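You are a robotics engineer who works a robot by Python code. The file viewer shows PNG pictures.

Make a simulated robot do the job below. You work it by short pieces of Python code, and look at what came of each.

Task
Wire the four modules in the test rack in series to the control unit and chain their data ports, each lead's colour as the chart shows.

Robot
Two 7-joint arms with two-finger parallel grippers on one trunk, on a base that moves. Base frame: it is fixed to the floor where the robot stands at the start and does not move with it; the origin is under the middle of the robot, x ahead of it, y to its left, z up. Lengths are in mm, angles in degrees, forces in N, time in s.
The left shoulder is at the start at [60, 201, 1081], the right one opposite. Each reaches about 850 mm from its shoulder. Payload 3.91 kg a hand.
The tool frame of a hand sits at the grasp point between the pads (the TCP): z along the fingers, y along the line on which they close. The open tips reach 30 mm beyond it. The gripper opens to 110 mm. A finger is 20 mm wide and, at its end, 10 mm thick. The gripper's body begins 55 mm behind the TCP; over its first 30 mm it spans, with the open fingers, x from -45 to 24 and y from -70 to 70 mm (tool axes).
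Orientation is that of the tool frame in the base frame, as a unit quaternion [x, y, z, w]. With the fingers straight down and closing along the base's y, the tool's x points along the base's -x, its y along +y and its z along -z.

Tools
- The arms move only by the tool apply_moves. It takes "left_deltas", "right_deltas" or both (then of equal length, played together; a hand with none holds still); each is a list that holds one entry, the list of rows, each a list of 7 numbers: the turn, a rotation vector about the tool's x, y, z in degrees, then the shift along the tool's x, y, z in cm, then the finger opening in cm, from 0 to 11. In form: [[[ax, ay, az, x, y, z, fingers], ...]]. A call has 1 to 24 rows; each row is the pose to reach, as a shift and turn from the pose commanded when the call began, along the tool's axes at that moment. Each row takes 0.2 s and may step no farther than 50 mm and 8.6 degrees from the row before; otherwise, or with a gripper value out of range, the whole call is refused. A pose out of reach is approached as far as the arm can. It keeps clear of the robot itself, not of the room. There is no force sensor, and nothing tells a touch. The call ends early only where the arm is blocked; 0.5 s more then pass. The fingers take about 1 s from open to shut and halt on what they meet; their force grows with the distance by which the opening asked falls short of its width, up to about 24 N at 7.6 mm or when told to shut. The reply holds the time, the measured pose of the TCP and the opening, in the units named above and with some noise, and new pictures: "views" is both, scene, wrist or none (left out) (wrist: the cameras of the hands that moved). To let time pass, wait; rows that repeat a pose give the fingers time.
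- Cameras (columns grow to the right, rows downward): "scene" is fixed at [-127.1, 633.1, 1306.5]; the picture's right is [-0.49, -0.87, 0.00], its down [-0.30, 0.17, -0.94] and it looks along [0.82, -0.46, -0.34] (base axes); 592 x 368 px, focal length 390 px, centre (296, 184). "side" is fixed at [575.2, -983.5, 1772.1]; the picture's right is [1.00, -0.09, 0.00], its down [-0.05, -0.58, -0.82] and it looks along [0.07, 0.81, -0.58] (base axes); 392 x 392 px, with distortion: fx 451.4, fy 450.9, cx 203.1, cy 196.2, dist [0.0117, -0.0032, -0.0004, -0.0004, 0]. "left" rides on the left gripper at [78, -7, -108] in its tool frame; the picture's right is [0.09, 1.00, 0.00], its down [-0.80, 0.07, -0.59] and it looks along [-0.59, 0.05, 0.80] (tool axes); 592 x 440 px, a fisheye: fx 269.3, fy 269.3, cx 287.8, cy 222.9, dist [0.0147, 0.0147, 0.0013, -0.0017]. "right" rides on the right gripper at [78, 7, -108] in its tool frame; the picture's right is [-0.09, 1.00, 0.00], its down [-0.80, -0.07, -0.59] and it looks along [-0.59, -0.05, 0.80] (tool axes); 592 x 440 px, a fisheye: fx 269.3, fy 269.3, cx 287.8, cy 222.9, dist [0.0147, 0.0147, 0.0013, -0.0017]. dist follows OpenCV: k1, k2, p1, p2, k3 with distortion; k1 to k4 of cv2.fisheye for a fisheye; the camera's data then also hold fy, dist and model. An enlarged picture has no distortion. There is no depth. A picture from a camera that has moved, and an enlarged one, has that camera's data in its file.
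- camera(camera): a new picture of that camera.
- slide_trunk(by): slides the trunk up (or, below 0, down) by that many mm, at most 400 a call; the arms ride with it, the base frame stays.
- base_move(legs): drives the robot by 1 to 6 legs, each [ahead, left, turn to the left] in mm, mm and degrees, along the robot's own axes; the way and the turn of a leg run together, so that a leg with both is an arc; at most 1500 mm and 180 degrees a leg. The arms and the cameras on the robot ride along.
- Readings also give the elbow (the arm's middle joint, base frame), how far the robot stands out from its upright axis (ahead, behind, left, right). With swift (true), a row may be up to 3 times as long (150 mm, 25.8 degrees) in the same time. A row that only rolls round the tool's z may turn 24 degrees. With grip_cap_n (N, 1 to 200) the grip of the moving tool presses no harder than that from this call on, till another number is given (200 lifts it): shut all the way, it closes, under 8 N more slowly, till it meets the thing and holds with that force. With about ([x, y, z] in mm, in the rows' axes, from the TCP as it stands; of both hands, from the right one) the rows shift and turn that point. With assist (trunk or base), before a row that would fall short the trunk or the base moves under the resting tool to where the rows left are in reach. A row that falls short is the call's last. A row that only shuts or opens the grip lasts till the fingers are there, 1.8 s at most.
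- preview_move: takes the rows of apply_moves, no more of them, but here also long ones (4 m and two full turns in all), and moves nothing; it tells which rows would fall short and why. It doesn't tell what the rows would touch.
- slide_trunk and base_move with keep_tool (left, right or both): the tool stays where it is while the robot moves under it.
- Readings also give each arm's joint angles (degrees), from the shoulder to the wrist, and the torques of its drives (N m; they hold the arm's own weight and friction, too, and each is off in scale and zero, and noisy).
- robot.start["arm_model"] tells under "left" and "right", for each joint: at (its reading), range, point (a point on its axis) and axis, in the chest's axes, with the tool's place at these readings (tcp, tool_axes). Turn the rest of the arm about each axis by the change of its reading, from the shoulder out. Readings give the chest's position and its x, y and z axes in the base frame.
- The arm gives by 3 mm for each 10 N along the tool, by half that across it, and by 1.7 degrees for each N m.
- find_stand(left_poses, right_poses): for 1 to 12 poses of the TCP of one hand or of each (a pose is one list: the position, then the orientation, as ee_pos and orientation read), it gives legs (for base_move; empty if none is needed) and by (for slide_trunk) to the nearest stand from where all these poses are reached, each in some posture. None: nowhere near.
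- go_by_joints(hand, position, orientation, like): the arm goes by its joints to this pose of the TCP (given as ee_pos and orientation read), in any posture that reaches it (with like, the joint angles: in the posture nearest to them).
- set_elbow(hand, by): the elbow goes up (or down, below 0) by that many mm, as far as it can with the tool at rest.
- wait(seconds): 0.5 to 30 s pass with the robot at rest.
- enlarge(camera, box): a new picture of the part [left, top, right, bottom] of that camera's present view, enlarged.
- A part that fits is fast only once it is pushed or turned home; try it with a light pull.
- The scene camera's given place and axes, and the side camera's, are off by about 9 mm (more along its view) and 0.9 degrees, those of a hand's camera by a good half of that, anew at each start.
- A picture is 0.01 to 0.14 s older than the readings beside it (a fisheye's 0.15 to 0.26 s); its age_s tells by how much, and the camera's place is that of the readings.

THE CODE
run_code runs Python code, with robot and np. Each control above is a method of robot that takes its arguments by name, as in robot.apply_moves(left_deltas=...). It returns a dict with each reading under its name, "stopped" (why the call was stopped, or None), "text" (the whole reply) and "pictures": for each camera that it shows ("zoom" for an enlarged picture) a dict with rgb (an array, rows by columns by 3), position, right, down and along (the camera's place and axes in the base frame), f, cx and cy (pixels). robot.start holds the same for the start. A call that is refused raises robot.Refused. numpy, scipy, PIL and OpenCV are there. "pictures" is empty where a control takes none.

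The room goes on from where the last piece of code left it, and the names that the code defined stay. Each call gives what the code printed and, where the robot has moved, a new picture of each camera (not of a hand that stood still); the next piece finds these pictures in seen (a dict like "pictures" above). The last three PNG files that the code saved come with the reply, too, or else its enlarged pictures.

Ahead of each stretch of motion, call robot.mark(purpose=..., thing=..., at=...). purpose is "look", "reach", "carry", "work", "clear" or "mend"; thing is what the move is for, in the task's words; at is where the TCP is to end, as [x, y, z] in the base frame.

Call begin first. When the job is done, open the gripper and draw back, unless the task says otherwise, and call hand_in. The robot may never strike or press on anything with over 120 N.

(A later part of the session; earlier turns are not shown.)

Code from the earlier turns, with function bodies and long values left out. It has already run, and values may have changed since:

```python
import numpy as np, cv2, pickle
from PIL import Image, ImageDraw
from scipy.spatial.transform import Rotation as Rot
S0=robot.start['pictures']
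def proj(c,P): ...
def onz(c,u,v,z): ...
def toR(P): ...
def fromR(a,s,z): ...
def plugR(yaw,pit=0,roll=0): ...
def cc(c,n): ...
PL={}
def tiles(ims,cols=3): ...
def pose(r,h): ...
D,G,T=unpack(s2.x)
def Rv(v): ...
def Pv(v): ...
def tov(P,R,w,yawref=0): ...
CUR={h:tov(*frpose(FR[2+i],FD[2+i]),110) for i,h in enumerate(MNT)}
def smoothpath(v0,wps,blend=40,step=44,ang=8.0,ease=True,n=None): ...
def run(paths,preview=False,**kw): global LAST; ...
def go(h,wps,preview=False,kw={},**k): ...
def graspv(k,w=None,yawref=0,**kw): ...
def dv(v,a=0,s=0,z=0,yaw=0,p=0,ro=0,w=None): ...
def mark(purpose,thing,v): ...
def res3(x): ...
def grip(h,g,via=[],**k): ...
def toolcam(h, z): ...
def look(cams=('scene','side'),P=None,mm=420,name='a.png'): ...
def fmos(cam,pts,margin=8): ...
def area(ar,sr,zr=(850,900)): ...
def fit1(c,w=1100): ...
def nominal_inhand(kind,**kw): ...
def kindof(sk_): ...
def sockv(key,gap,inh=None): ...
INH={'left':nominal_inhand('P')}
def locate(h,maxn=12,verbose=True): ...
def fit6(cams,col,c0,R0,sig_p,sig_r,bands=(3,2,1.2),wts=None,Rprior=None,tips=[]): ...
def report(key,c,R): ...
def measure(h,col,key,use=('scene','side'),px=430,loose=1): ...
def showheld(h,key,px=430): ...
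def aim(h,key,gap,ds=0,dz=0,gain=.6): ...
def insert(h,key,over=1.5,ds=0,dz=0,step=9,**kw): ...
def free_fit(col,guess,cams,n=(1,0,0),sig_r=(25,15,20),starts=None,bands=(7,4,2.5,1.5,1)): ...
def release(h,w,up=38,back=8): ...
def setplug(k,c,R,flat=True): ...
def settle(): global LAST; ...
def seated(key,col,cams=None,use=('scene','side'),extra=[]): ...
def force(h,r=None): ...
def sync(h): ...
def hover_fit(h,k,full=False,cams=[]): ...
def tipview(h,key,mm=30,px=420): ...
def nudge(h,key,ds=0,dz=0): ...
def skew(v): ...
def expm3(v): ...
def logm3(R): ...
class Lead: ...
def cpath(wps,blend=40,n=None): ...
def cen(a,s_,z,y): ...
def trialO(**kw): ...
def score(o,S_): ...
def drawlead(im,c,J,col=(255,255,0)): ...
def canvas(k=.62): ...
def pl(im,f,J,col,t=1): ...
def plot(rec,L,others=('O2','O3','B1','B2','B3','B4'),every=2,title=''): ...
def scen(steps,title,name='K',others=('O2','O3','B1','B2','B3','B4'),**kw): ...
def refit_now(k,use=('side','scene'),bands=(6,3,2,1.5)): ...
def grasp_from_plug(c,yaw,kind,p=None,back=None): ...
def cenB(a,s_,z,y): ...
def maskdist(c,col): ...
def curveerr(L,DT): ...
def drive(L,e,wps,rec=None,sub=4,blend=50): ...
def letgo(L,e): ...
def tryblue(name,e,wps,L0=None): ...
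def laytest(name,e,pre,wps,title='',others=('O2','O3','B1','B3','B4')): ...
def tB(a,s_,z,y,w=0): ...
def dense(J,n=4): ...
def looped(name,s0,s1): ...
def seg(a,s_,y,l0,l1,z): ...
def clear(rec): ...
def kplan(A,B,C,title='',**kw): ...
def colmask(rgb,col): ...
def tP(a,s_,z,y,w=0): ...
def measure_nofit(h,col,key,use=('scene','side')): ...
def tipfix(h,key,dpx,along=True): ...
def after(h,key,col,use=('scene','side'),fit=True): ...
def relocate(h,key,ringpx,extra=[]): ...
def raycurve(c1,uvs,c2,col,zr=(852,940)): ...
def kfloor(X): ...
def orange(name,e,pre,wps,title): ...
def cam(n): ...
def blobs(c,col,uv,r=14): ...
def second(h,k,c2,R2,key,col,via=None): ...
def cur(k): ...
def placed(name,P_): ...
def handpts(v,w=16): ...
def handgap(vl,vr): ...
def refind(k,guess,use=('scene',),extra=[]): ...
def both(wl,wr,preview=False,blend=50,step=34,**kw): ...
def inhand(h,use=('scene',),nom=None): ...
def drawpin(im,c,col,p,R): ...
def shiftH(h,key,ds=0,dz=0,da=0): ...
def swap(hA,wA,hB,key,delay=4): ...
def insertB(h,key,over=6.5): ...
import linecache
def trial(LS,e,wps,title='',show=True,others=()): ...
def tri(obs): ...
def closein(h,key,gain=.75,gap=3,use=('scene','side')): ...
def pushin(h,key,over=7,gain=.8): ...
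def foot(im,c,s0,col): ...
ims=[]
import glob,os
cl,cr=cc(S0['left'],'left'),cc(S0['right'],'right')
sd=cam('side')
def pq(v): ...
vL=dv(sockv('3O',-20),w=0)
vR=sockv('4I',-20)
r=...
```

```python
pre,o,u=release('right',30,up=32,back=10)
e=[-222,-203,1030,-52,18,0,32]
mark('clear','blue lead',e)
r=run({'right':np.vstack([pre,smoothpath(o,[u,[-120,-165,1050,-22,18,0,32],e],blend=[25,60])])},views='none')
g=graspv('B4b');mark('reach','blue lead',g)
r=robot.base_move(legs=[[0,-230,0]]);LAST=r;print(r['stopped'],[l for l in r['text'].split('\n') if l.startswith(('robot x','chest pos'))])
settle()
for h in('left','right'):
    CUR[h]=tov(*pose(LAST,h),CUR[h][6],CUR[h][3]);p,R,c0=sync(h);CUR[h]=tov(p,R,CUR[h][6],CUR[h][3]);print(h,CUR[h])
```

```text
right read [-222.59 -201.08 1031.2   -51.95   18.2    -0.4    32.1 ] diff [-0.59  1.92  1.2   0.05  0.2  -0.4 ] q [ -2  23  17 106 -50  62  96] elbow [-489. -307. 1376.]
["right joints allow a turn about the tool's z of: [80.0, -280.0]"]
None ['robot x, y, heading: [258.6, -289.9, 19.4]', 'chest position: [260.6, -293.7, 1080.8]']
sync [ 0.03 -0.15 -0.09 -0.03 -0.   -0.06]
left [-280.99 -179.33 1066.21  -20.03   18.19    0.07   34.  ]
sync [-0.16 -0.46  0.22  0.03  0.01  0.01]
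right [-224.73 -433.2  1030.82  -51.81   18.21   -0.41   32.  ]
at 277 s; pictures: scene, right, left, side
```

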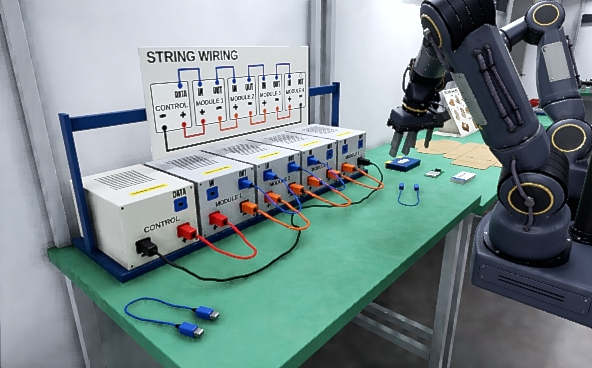

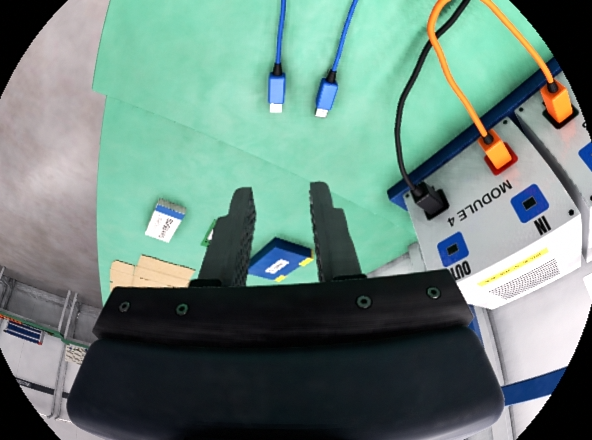

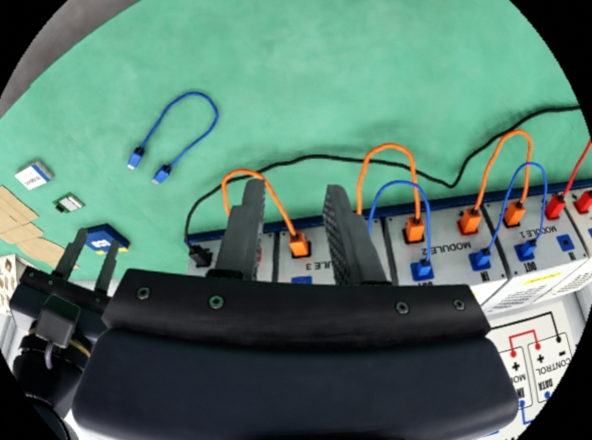

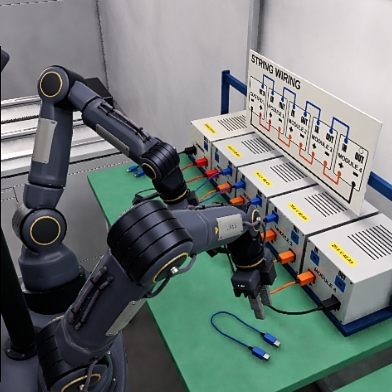

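```python
ims=seated('2O','B')+seated('3I','B');Image.fromarray(tiles(ims,4)).save('b.png')
locate('right');locate('left')
x=hover_fit('right','B4b')
```

```text
Traceback (most recent call last):
  File "code152", line 1, in <module>
    ims=seated('2O','B')+seated('3I','B');Image.fromarray(tiles(ims,4)).save('b.png')
        ~~~~~~^^^^^^^^^^
  File "code40", line 5, in seated
    c1,R1,x,q=fit6(cams,col,c,plugR(G[3]),np.array([3,.3,.3]),np.array([1.5 if col=='B' else 8,1,1]),bands=(3,2,1.2,.8))
              ~~~~^^^^^^^^^^^^^^^^^^^^^^^^^^^^^^^^^^^^^^^^^^^^^^^^^^^^^^^^^^^^^^^^^^^^^^^^^^^^^^^^^^^^^^^^^^^^^^^^^^^^^^
  File "code30", line 34, in fit6
    s=least_squares(f,x,diff_step=None,x_scale=1.0);x=s.x
  File "code30", line 30, in f
    if len(e):d=sd(c,P,e);r.append(w*np.sign(d)*np.sqrt(np.log1p((d/sc_)**2))*.35)
                ~~^^^^^^^
TypeError: 'dict' object is not callable
at 277 s; pictures: 1212_zoom.png, 1213_zoom.png
```

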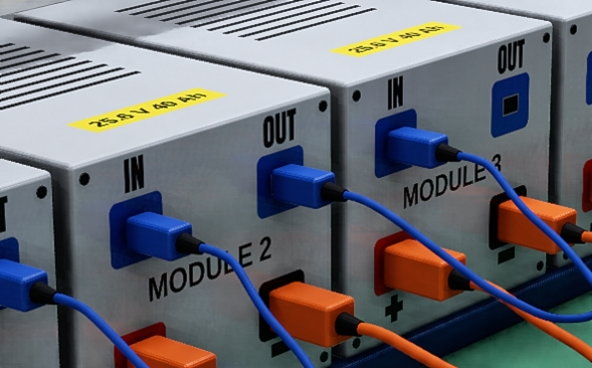

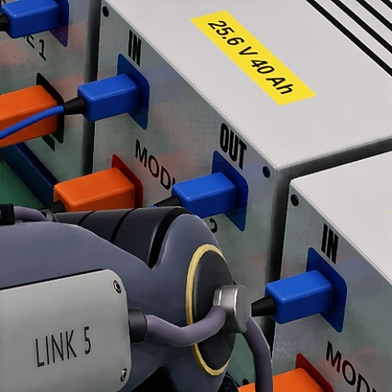

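```python
import ast
defs={}
for k_ in sorted([k for k in linecache.cache if str(k).startswith('code')],key=lambda k:int(k[4:])):
    src=''.join(linecache.cache[k_][2])
    try:tr_=ast.parse(src)
    except Exception:continue
    for nd in tr_.body:
        if isinstance(nd,ast.FunctionDef):defs.setdefault(nd.name,[]).append((k_,ast.get_source_segment(src,nd)))
bad=[n for n in defs if not callable(globals().get(n))];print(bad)
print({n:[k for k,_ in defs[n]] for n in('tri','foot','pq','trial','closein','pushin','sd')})
exec(defs['sd'][-1][1],globals());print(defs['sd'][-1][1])
ims=seated('2O','B')+seated('3I','B');Image.fromarray(tiles(ims,4)).save('b.png')
locate('right');locate('left')
x=hover_fit('right','B4b')
```

```text
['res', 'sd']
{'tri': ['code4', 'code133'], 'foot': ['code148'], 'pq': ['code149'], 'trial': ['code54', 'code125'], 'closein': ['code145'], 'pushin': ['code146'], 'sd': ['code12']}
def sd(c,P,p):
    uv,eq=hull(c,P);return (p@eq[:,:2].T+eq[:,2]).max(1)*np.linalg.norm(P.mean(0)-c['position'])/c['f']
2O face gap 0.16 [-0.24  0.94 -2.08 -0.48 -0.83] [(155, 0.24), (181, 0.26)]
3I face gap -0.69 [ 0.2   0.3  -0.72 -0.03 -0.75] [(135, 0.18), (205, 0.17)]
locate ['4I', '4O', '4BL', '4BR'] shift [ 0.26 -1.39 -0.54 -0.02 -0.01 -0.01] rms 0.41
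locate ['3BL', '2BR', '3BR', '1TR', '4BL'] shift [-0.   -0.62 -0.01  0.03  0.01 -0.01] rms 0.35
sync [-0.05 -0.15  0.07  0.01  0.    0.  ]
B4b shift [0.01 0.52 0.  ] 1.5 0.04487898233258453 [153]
at 277 s; pictures: b.png, a.png
```

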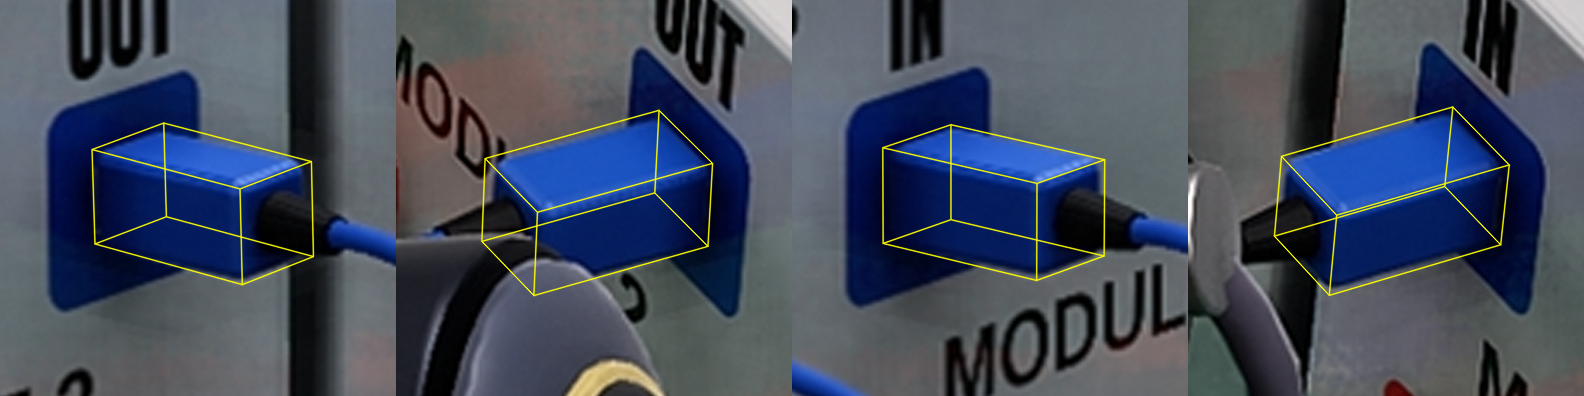

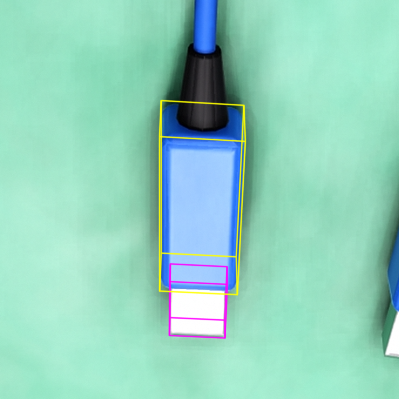

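```python
import re
print([n for n,v in defs.items() if n not in('res','tri','trial') and re.search(r'\b(res|tri|trial)\(',v[-1][1]) and 'def res' not in v[-1][1]])
PL['B4b']=x;g=graspv('B4b')
tg=dv(tB(-335,-520,890,-48),ro=6)
run({'right':np.array([g,dv(g,z=22,a=-10,s=-5),tg])},preview=True)
mark('reach','blue lead',g)
r=run({'right':grip('right',g,via=[dv(g,z=40)],step=30,blend=30)},views='none');assert 12<r['right_width']<18
mark('carry','blue lead',tg)
r=go('right',[dv(g,z=22,a=-10,s=-5,w=0),tg],blend=20,step=26,kw=dict(views='none'));settle()
look(P=fromR(-250,-430,860),mm=330)
```

```text
[]
3 rows: every row is in reach
right read [-229.24 -432.75  884.2   -59.95   17.81   -0.13   15.1 ] diff [-0.72  0.1   0.28 -0.12 -0.19 -0.13] q [ -3  41   7 111 -66  46 122] elbow [-403. -508. 1322.]
["right joints allow a turn about the tool's z of: [150.0, -300.0]"]
right read [-341.32 -510.86  916.    -48.19   17.87    5.97   15.1 ] diff [ 0.37  1.71  0.4  -0.19 -0.13 -0.03] q [  7  16   0 139 -84  26 117] elbow [-531. -555. 1384.]
["right joints allow a turn about the tool's z of: [50.0, -290.0]"]
at 282 s; pictures: scene, right, side, a.png
```

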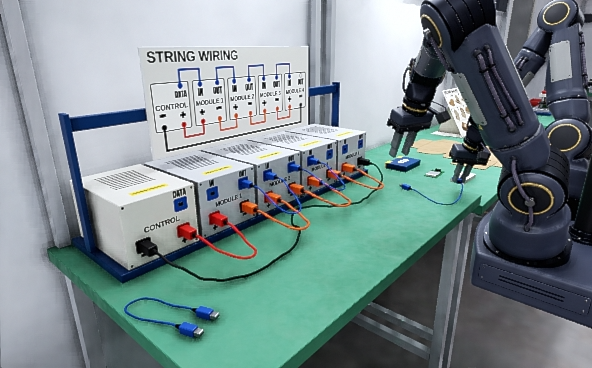

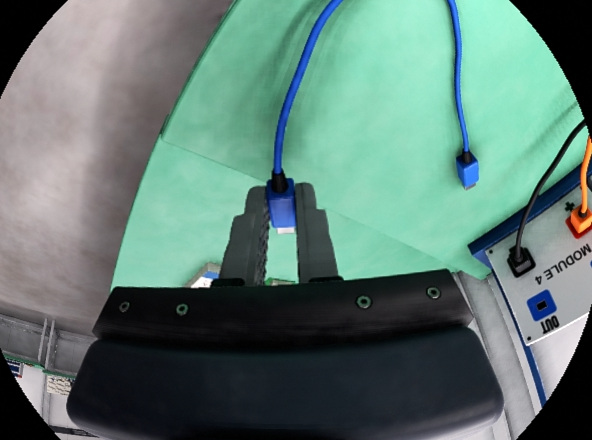

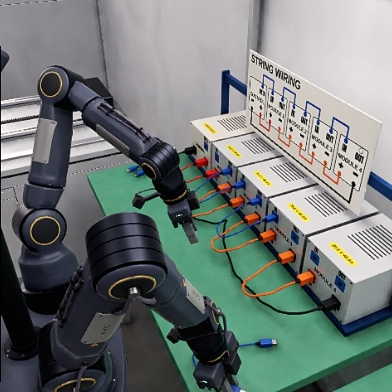

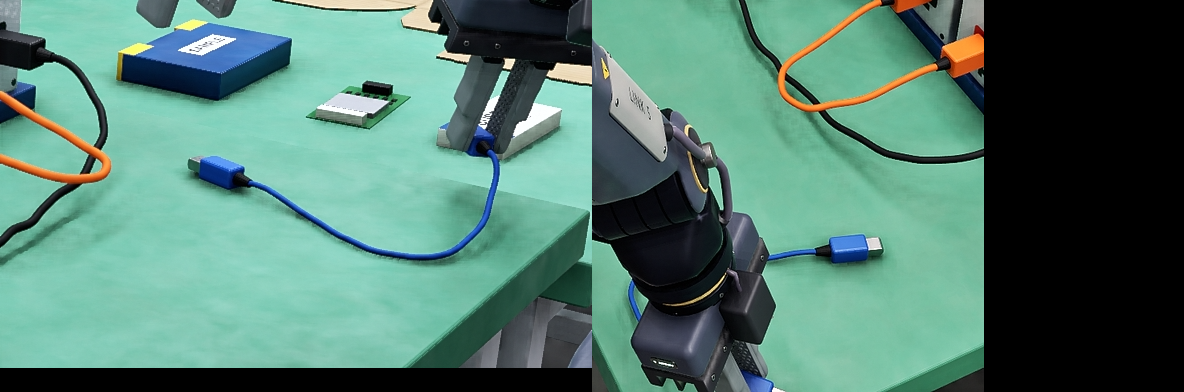

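```python
s1=cam('scene');P=toR(onz(s1,*blobs(s1,'B',(406,187),6),858.3));print(P)
p,R,c0=sync('right');CUR['right']=tov(p,R,0,CUR['right'][3])
c2,R2=refind('B4a',[P[0],P[1],-15],use=('scene','side'));setplug('B4a',c2,R2);print(cur('B4a'))
for dy in(0,-6,-12):
    v=np.array(tB(*cur('B4a')[:3],cur('B4a')[3]+dy));print(dy,handgap(v,CUR['right']),handgap(v,dv(CUR['right'],yaw=10,ro=6)))
yw=cur('B4a')[3]-8;g=tov(*grasp_from_plug(PL['B4a'][:3],yw+G[3],'B'),36)
pl_=smoothpath(CUR['left'],[dv(g,z=115,s=55,a=5),dv(g,z=28)],blend=[50],step=38)
print([handgap(a,CUR['right']) for a in pl_])
run({'left':np.vstack([pl_,[g]])},preview=True);
```

```text
[-187.95 -432.94  858.3 ]
sync [-0.16  0.95 -0.15 -0.1  -0.18 -0.  ]
plug at [-194.02 -426.09  858.95] yaw,nose-down,roll [-18.76  -0.09   0.6 ] [(274, 0.1), (150, 0.18)]
[-194.02 -426.09  858.3   -18.76]
0 24 31
-6 28 34
-12 33 40
[191, 168, 146, 121, 100, 84, 67, 50, 38, 32]
11 rows: every row is in reach
at 282 s; pictures: scene, side, a.png
```

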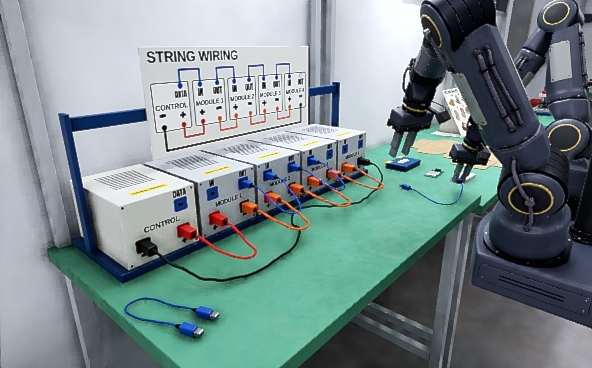

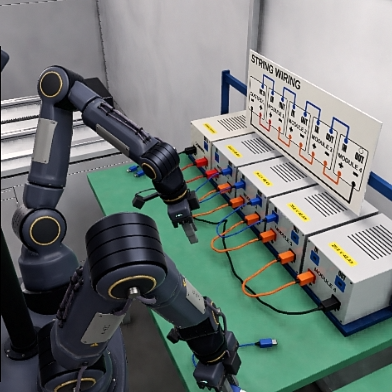

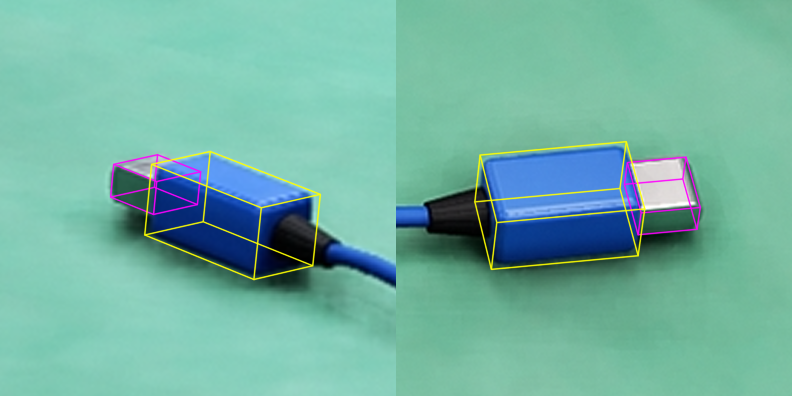

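```python
vr=dv(CUR['right'],yaw=10,ro=4);pr_=smoothpath(CUR['right'],[vr],n=5);print(handgap(g,vr))
mark('reach','blue lead',g)
r=run({'left':pl_,'right':pr_},views='none');settle()
x=hover_fit('left','B4a')
```

```text
33
left read [-202.23 -422.75  912.9   -26.99   17.87   -0.05   35.9 ] diff [ 1.02 -1.31  0.98 -0.23 -0.13 -0.05] q [-23  71  36  76 -70  57  57] elbow [-330. -111. 1227.]
right read [-343.39 -512.45  913.4   -38.05   18.15   10.21   15.1 ] diff [-1.54 -0.83 -2.05  0.04  0.33  0.22] q [ 11  14  -2 140 -93  16 112] elbow [-546. -562. 1385.]
["left joints allow a turn about the tool's z of: [230.0, -190.0]", "right joints allow a turn about the tool's z of: [60.0, -280.0]"]
sync [ 0.24 -1.14  1.02 -0.25 -0.08 -0.05]
B4a shift [-6.28 -1.23  0.  ] 1.88 0.07409590244955591 [156]
at 285 s; pictures: scene, right, left, side, a.png
```

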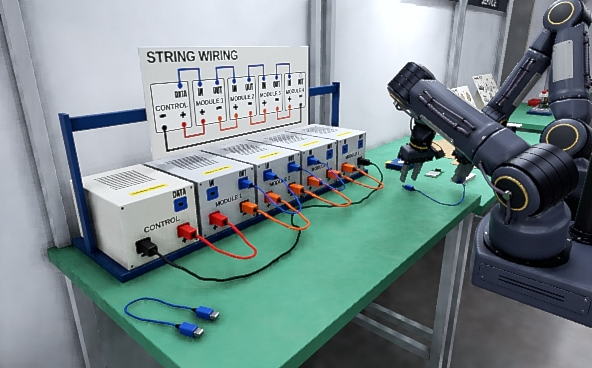

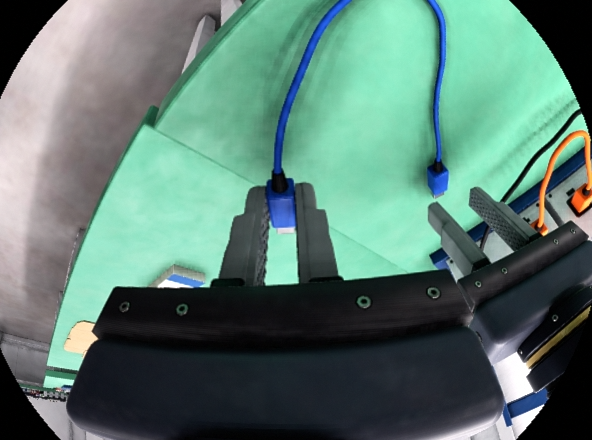

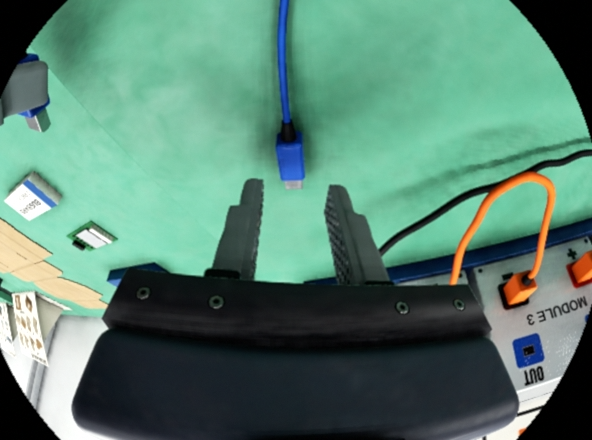

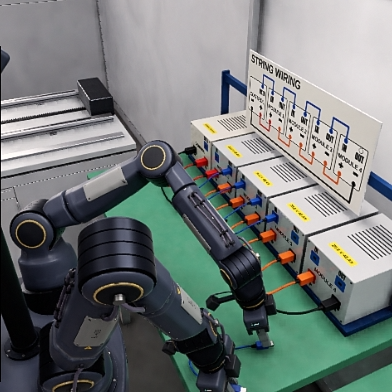

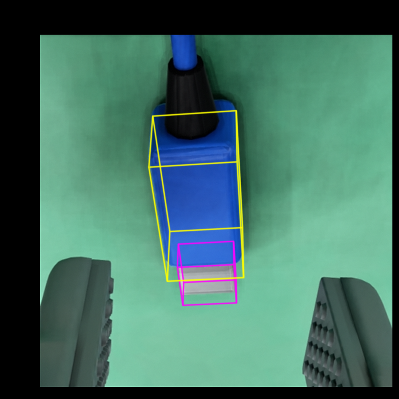

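```python
x[:3]-=plugR(x[3])[:,0]*3;PL['B4a']=x;x=hover_fit('left','B4a');PL['B4a']=x;print(cur('B4a'))
yw=cur('B4a')[3]-10;g=tov(*grasp_from_plug(x[:3],yw+G[3],'B'),36);print(handgap(g,CUR['right']))
```

```text
sync [ 0.08 -0.38  0.34 -0.06 -0.02 -0.01]
B4a shift [ 0.21 -0.44  0.  ] -0.11 0.03705555268361664 [155]
[-202.96 -426.89  858.3   -16.99]
28
at 285 s; pictures: a.png
```

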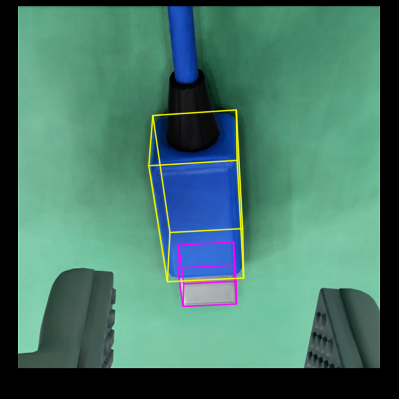

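```python
r=run({'left':grip('left',g,via=[dv(g,z=18)],step=16,blend=8)},views='none');assert 12<r['left_width']<18
settle()
Image.fromarray(tiles([inhand('left'),inhand('right')],2)).save('b.png')
p,R,c0=sync('right');CUR['right']=tov(p,R,0)
v=sockv('3O',10,INH['left']);print(v);v[3:6]=[0,18,0]
wl=[dv(g,z=120,a=5,s=35,yaw=8,w=0),tB(-165,-275,1045,-3),dv(v,a=-20,z=10),v]
wr=[dv(tB(-310,-505,1010,-25),ro=6),tB(-215,-435,1058,-5),tB(-137,-410,1025,0),tB(-125,-408,1015,0)]
both(wl,wr,preview=True);
```

```text
left read [-212.48 -422.86  883.4   -26.35   18.08    0.33   14.8 ] diff [-0.31 -0.66 -0.52  0.64  0.08  0.33] q [-24  73  33  78 -73  53  61] elbow [-326. -122. 1219.]
["left joints allow a turn about the tool's z of: [230.0, -190.0]"]
left in hand [ 1.33  0.04  0.55  0.02 -1.49 -0.26] [(154, 0.14)]
right in hand [ 1.24 -0.03 -0.44 -0.08  0.12 -0.12] [(158, 0.13)]
sync [-0.46 -0.82 -0.76  0.06  0.23  0.17]
[ -48.   -240.02 1006.15    0.26   16.51   -0.02    0.  ]
gaps [30, 29, 30, 34, 37, 40, 44, 50, 50, 48, 50, 49, 49]
13 rows: every row is in reach
at 287 s; pictures: scene, left, side, b.png
```

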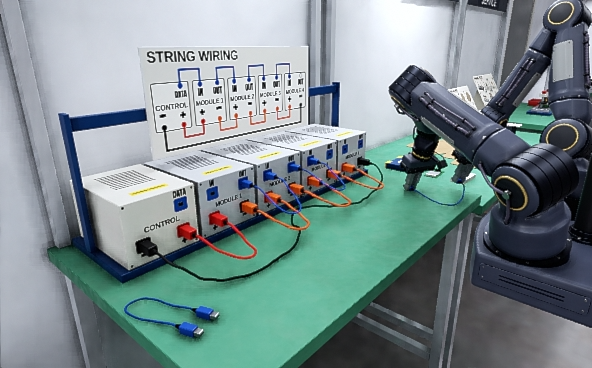

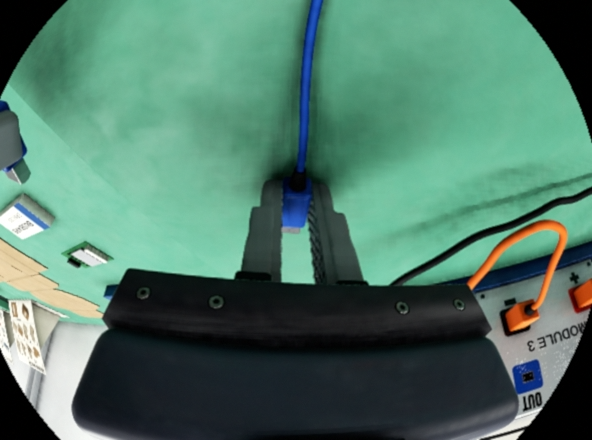

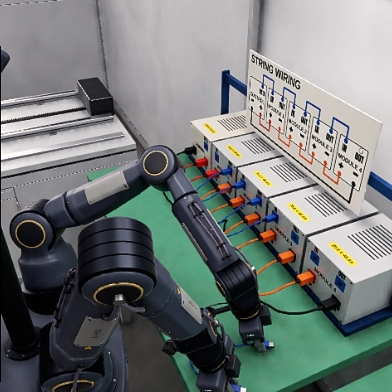

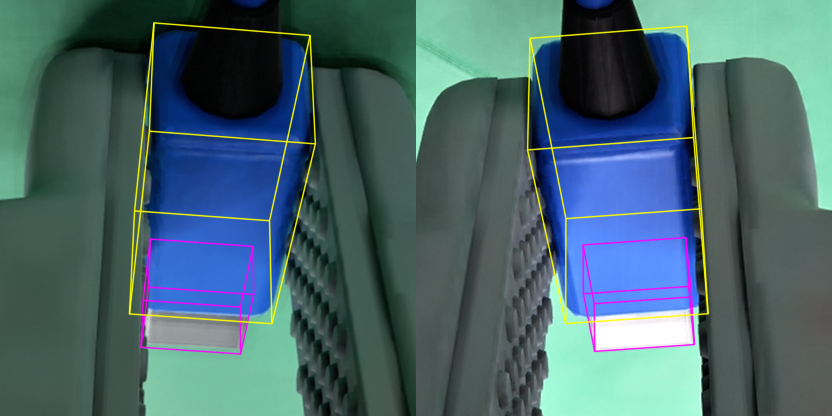

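```python
v[4]=17.3;wl[-2:]=[dv(v,a=-20,z=10),v]
mark('carry','blue lead',v)
r=both(wl,wr,views='none');settle()
measure_nofit('left','B','3O')
```

```text
gaps [30, 29, 30, 34, 37, 40, 44, 50, 50, 48, 50, 50, 50]
left read [ -50.55 -238.79 1006.3    -0.08   17.41    0.11   14.8 ] diff [-2.55  1.23  0.15 -0.08  0.11  0.11] q [ -9  61  34  60 -60  69  49] elbow [-332.  -19. 1252.]
right read [-134.05 -406.59 1039.3     0.     17.84   -0.21   15.1 ] diff [ 0.95  1.41 -1.3   0.   -0.16 -0.21] q [  1  30  17  92 -41  52  33] elbow [-458. -539. 1355.]
["left joints allow a turn about the tool's z of: [220.0, -130.0]", "right joints allow a turn about the tool's z of: [210.0, -220.0]"]
locate ['4I', '4O', '3BR', '4BL'] shift [-2.08  1.24 -0.98  0.47  0.02  0.17] rms 0.42
3O: tip a,s,z [-11.72   1.46  -0.43]  yaw 0.21 nose-down -0.81 roll 0.19
at 291 s; pictures: scene, right, left, side, a.png, c.png
```

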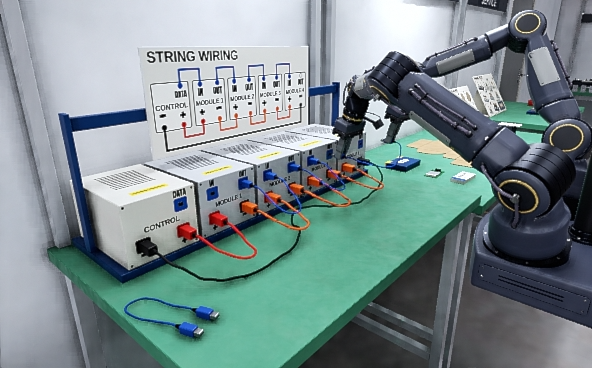

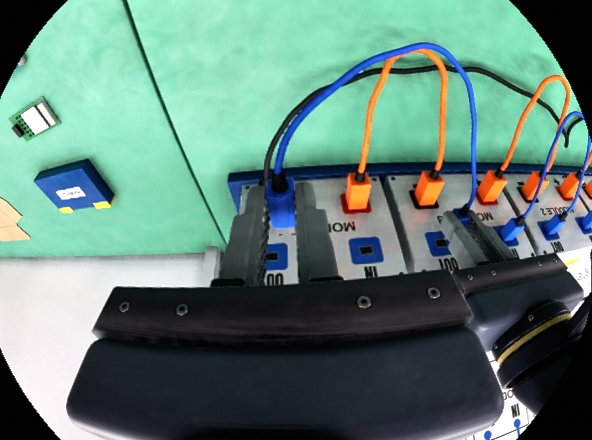

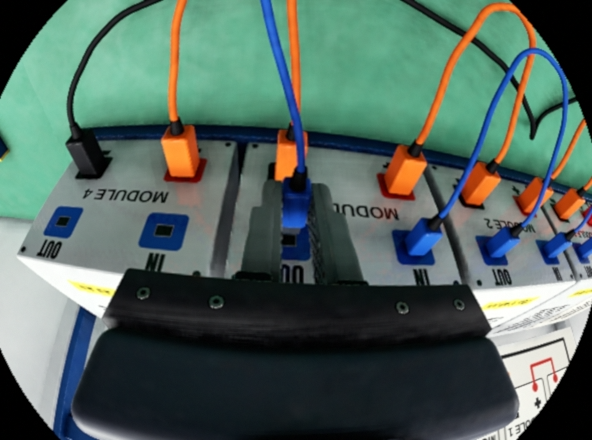

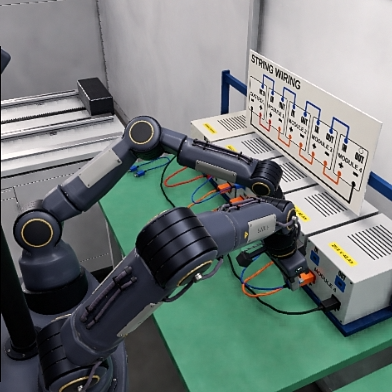

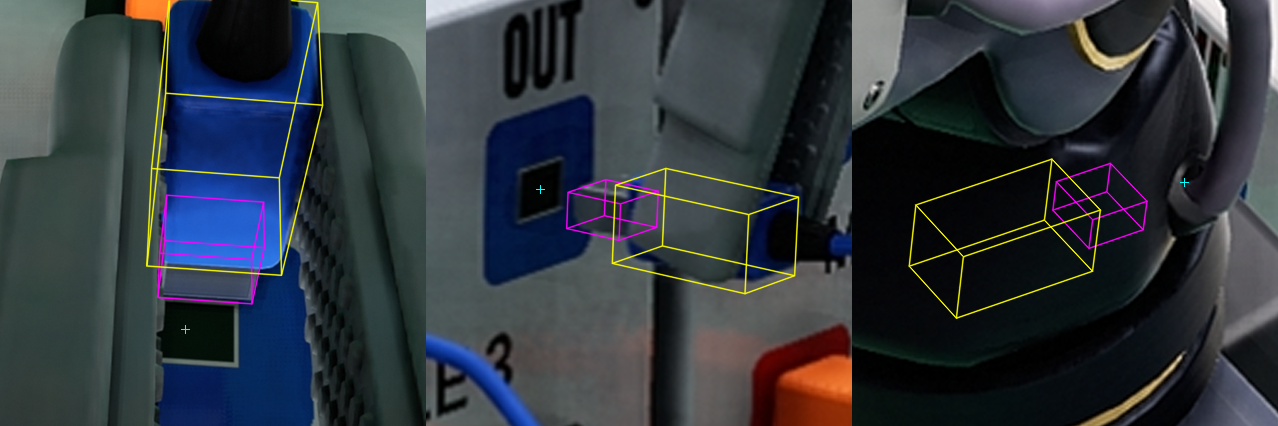

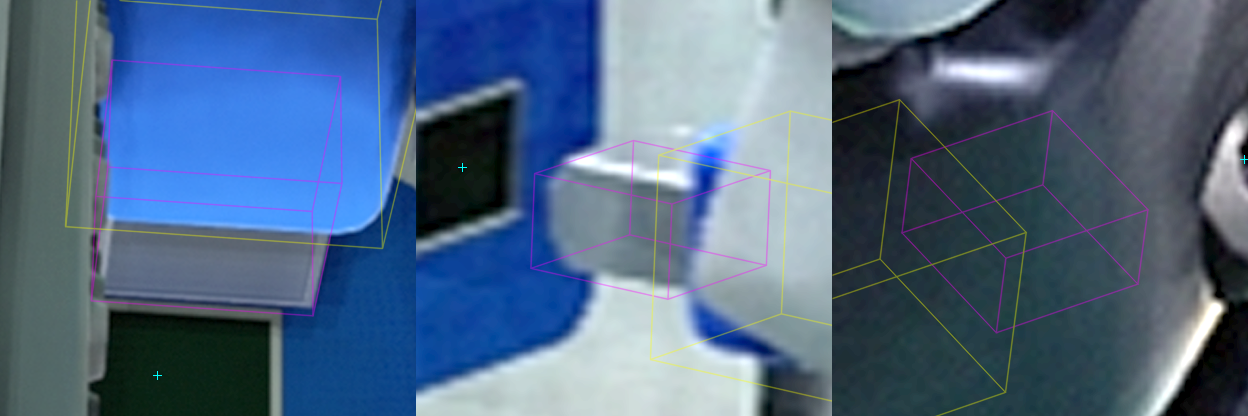

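```python
shiftH('left','3O',0,1.2,-1.6)
closein('left','3O',gain=.75,gap=3.5,use=('scene',))
```

```text
3O: tip a,s,z [-13.32   1.46   0.77]  yaw 0.21 nose-down -0.81 roll 0.19
left read [ -40.61 -239.83 1005.5     0.14   16.94    0.04   14.8 ] diff [-0.56 -0.06  0.66 -0.2   0.11 -0.01] q [-10  63  34  56 -60  70  47] elbow [-327.  -28. 1245.]
["left joints allow a turn about the tool's z of: [220.0, -130.0]"]
locate ['4I', '4O', '3BR', '4BL'] shift [ 0.73 -0.3   0.85 -0.12  0.12 -0.06] rms 0.42
3O: tip a,s,z [-2.72 -0.07  1.04]  yaw -0.04 nose-down -0.44 roll 0.02
at 292 s; pictures: scene, left, side, a.png, c.png
```

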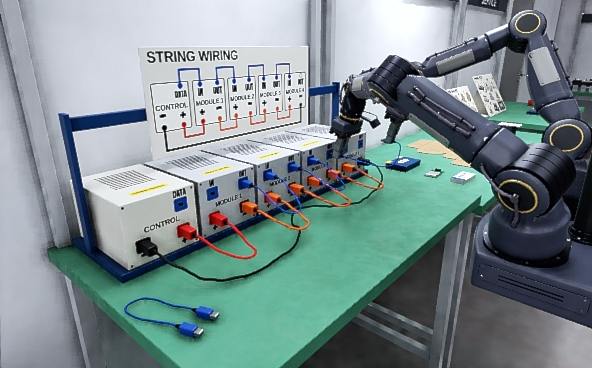

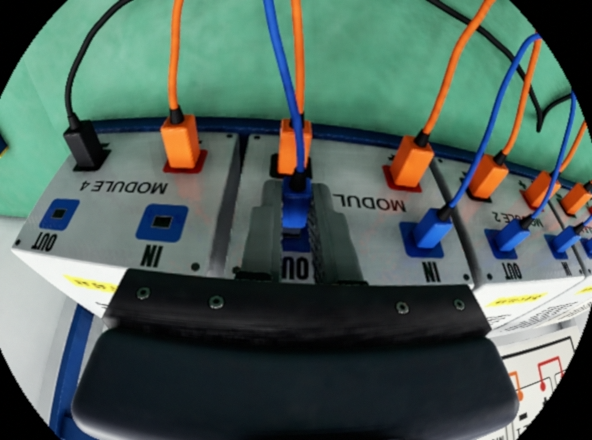

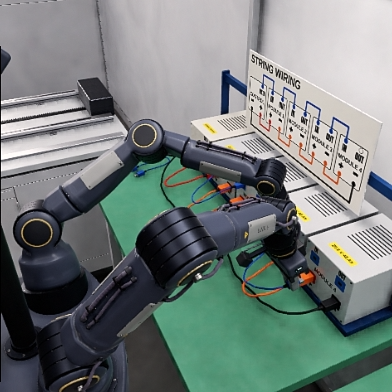

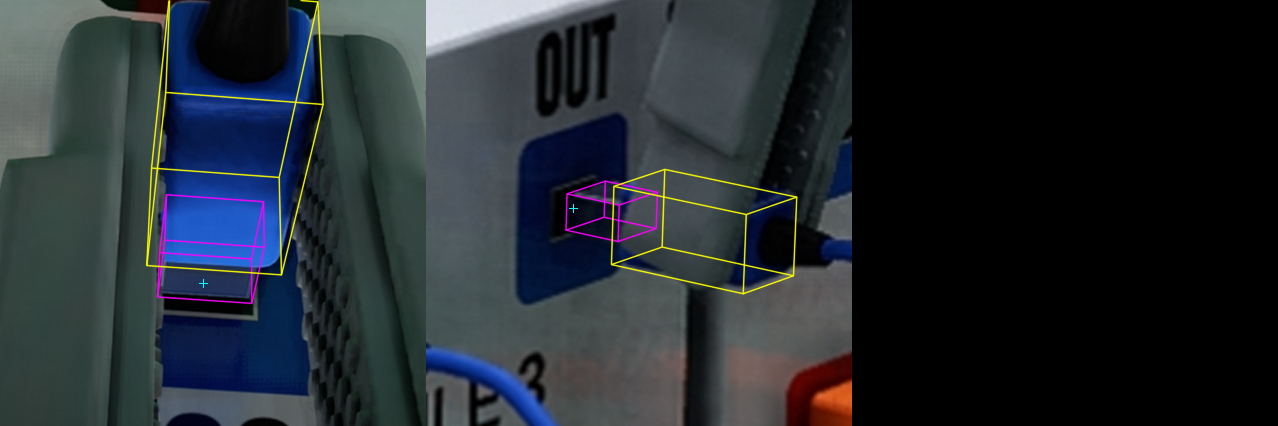

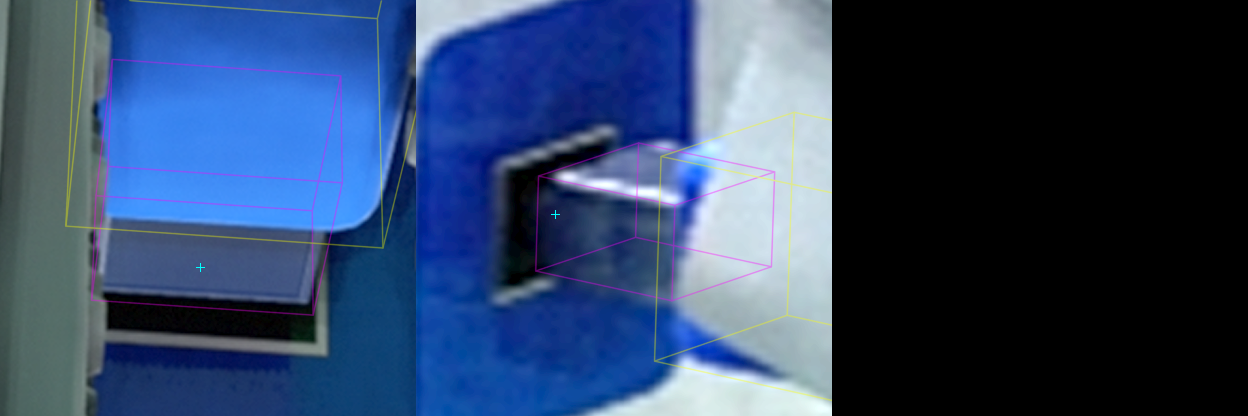

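```python
pushin('left','3O',gain=.9)
```

```text
left read [ -24.15 -238.14 1004.6     0.25   16.03    0.19   14.8 ] diff [-6.66  1.89 -0.3   0.01 -0.65  0.2 ] q [-11  66  34  48 -59  73  42] elbow [-320.  -39. 1229.]
["left joints allow a turn about the tool's z of: [210.0, -140.0]"]
[-5.55, -19.5, 2.86, -7.81, -1.89, -2.49, -0.13]
locate ['3TR', '4TL', '4I', '3TL', '2TR', '4O', '3BR'] shift [-6.04 -0.06 -0.19 -0.01 -0.72  0.23] rms 0.63
3O: tip a,s,z [12.66  0.03 -0.56]  yaw -0.02 nose-down 0.54 roll 0.24
at 295 s; pictures: scene, left, side, b.png
```

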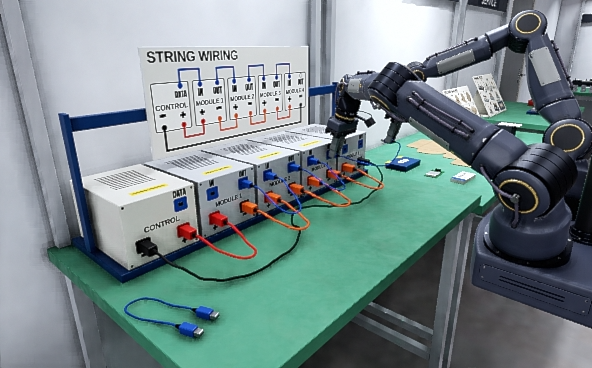

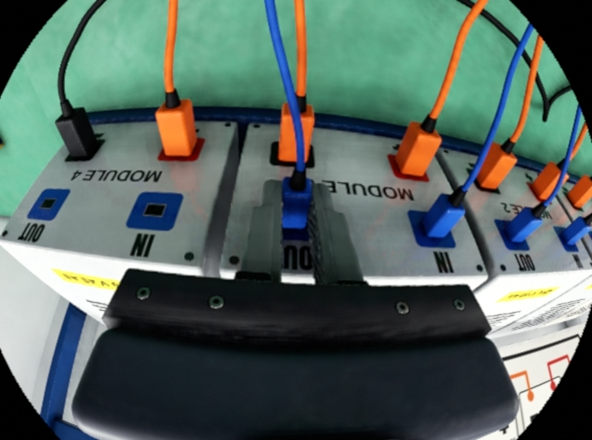

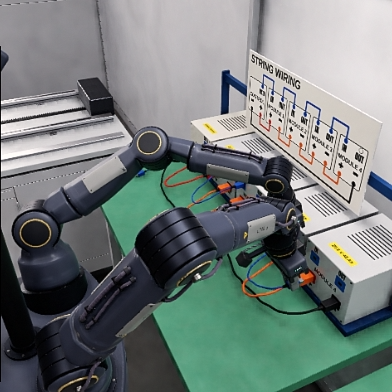

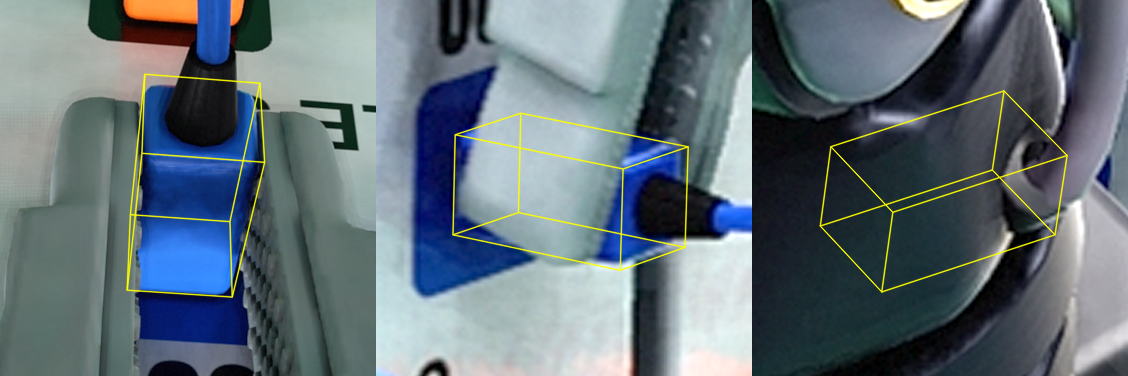

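```python
r=run({'left':np.array([dv(CUR['left'],a=1.6)])},views='none');print(LAST['left_joint torques']);settle()
after('left','3O','B',use=('scene',))
```

```text
left read [ -23.96 -238.2  1004.8     0.24   15.79    0.12   14.8 ] diff [-8.08  1.82 -0.1  -0.   -0.9   0.13] q [-11  66  34  48 -59  74  42] elbow [-318.  -40. 1230.]
["left joints allow a turn about the tool's z of: [210.0, -140.0]"]
[-5.38, -19.22, 2.79, -9.05, -2.32, -3.35, -0.17]
locate ['3TR', '4TL', '4I', '3TL', '2TR', '4O', '3BR'] shift [-7.51 -0.18 -0.09  0.03 -0.93  0.29] rms 0.66
3O: tip a,s,z [12.69 -0.04 -0.59]  yaw 0.02 nose-down 0.75 roll 0.29
at 296 s; pictures: scene, side, b.png
```

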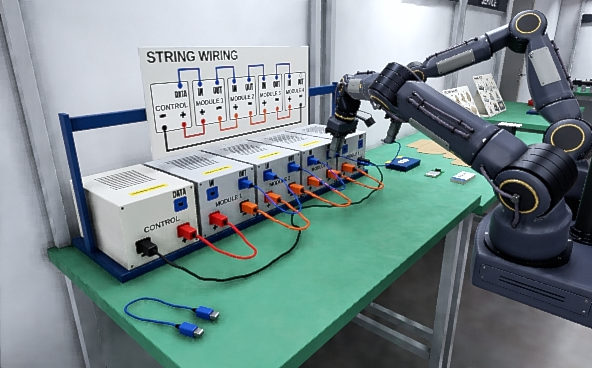

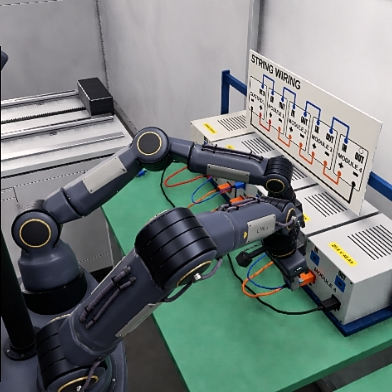

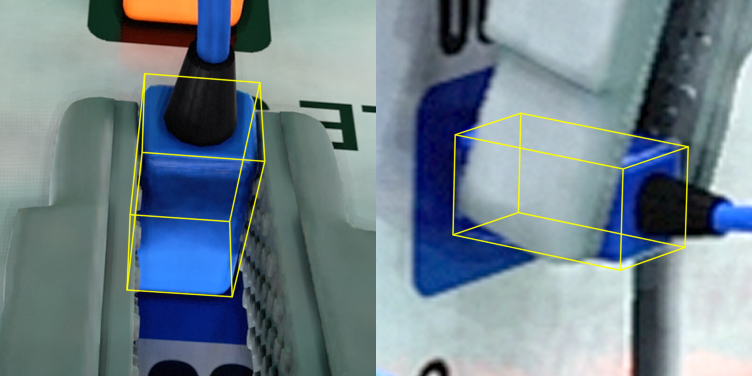

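```python
swap('left',[[-320,-30,1050,-60,18,0,32]],'right','4I')
```

```text
sync [ 0.1   1.21 -0.15  0.01 -0.11 -0.17]
gaps [64, 64, 64, 69, 78, 80, 91, 126, 156, 200, 238, 265, 277]
left read [-323.79  -28.52 1046.8   -59.87   18.25   -0.35   30.9 ] diff [-3.79  1.48 -3.2   0.13  0.25 -0.35] q [ 83  14  92 122 -25  53 -39] elbow [-613.  159. 1362.]
right read [ -45.93 -330.01 1006.7     0.05   18.01    0.1    15.1 ] diff [ 1.69 -0.04 -0.12  0.05  0.01  0.1 ] q [ -7  50  15  68 -43  57  35] elbow [-367. -478. 1297.]
["left joints allow a turn about the tool's z of: [170.0, -220.0]", "right joints allow a turn about the tool's z of: [190.0, -210.0]"]
locate ['4O', '4BL', '3BR'] shift [ 2.13 -1.03 -0.2   0.01 -0.02  0.1 ] rms 0.44
4I: tip a,s,z [-6.94 -1.09 -0.29]  yaw -0.11 nose-down 0.14 roll 0.01
at 300 s; pictures: scene, right, left, side, a.png, c.png
```

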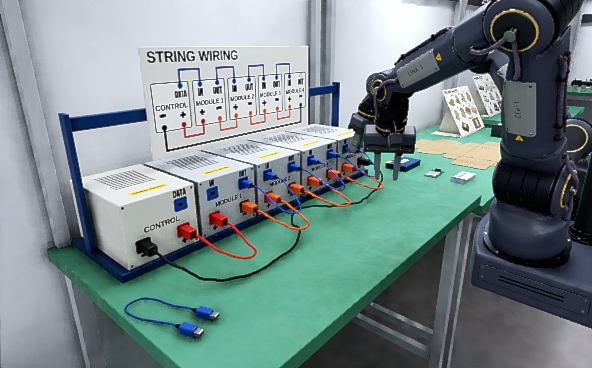

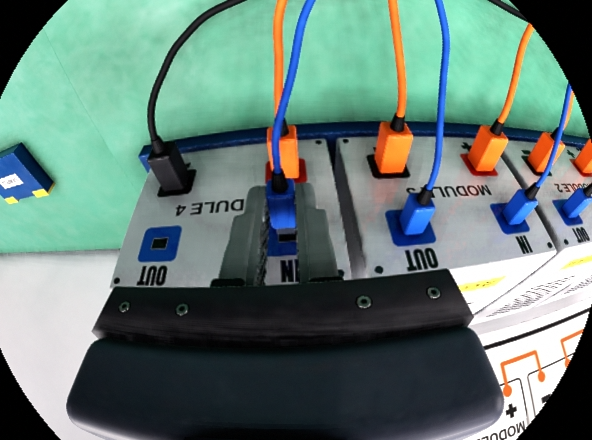

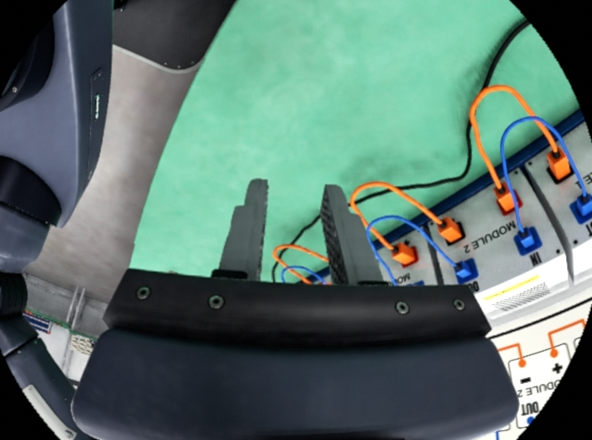

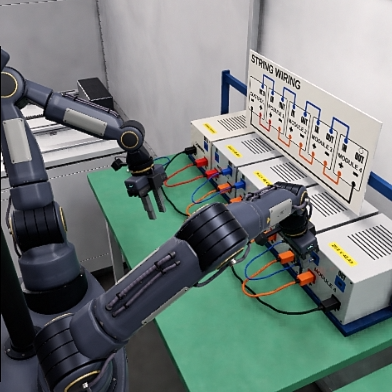

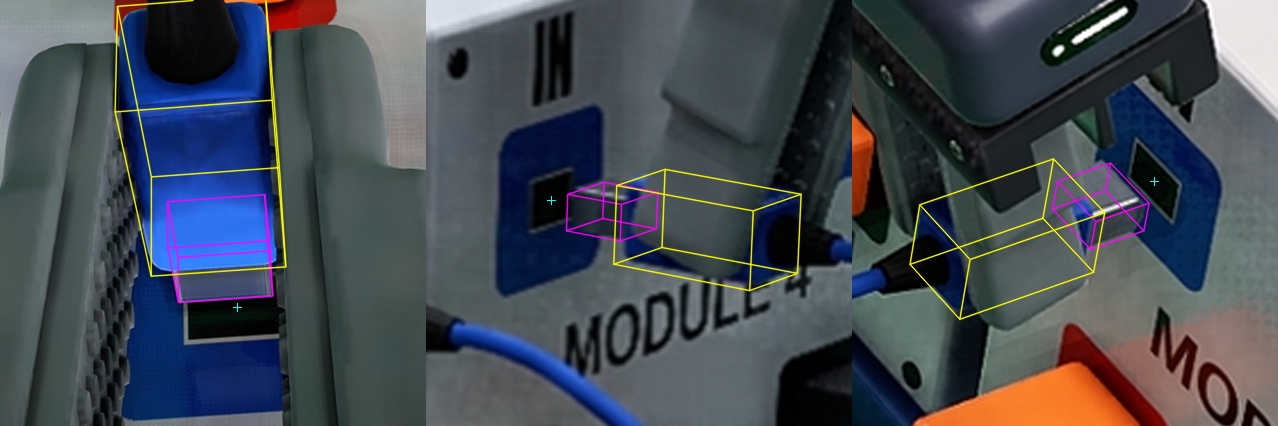

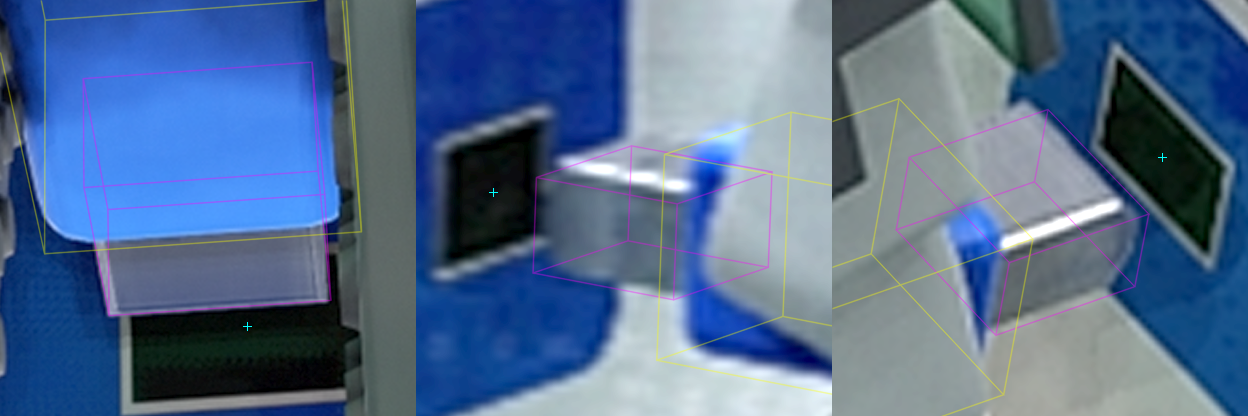

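```python
shiftH('right','4I',0,.85,-1.0)
closein('right','4I',gain=.8,gap=3.2)
```

```text
4I: tip a,s,z [-7.94 -1.09  0.56]  yaw -0.11 nose-down 0.14 roll 0.01
right read [ -41.58 -329.46 1005.6     0.05   18.01    0.1    15.1 ] diff [-0.79  0.7  -0.54 -0.02 -0.06  0.01] q [ -7  50  15  67 -43  57  34] elbow [-369. -477. 1292.]
["right joints allow a turn about the tool's z of: [190.0, -210.0]"]
locate ['4O', '4BL', '3BR'] shift [-0.55 -0.39 -0.49 -0.04 -0.04 -0.01] rms 0.27
4I: tip a,s,z [-3.77 -0.63 -0.39]  yaw -0.08 nose-down 0.10 roll -0.01
at 302 s; pictures: scene, right, side, a.png, c.png
```

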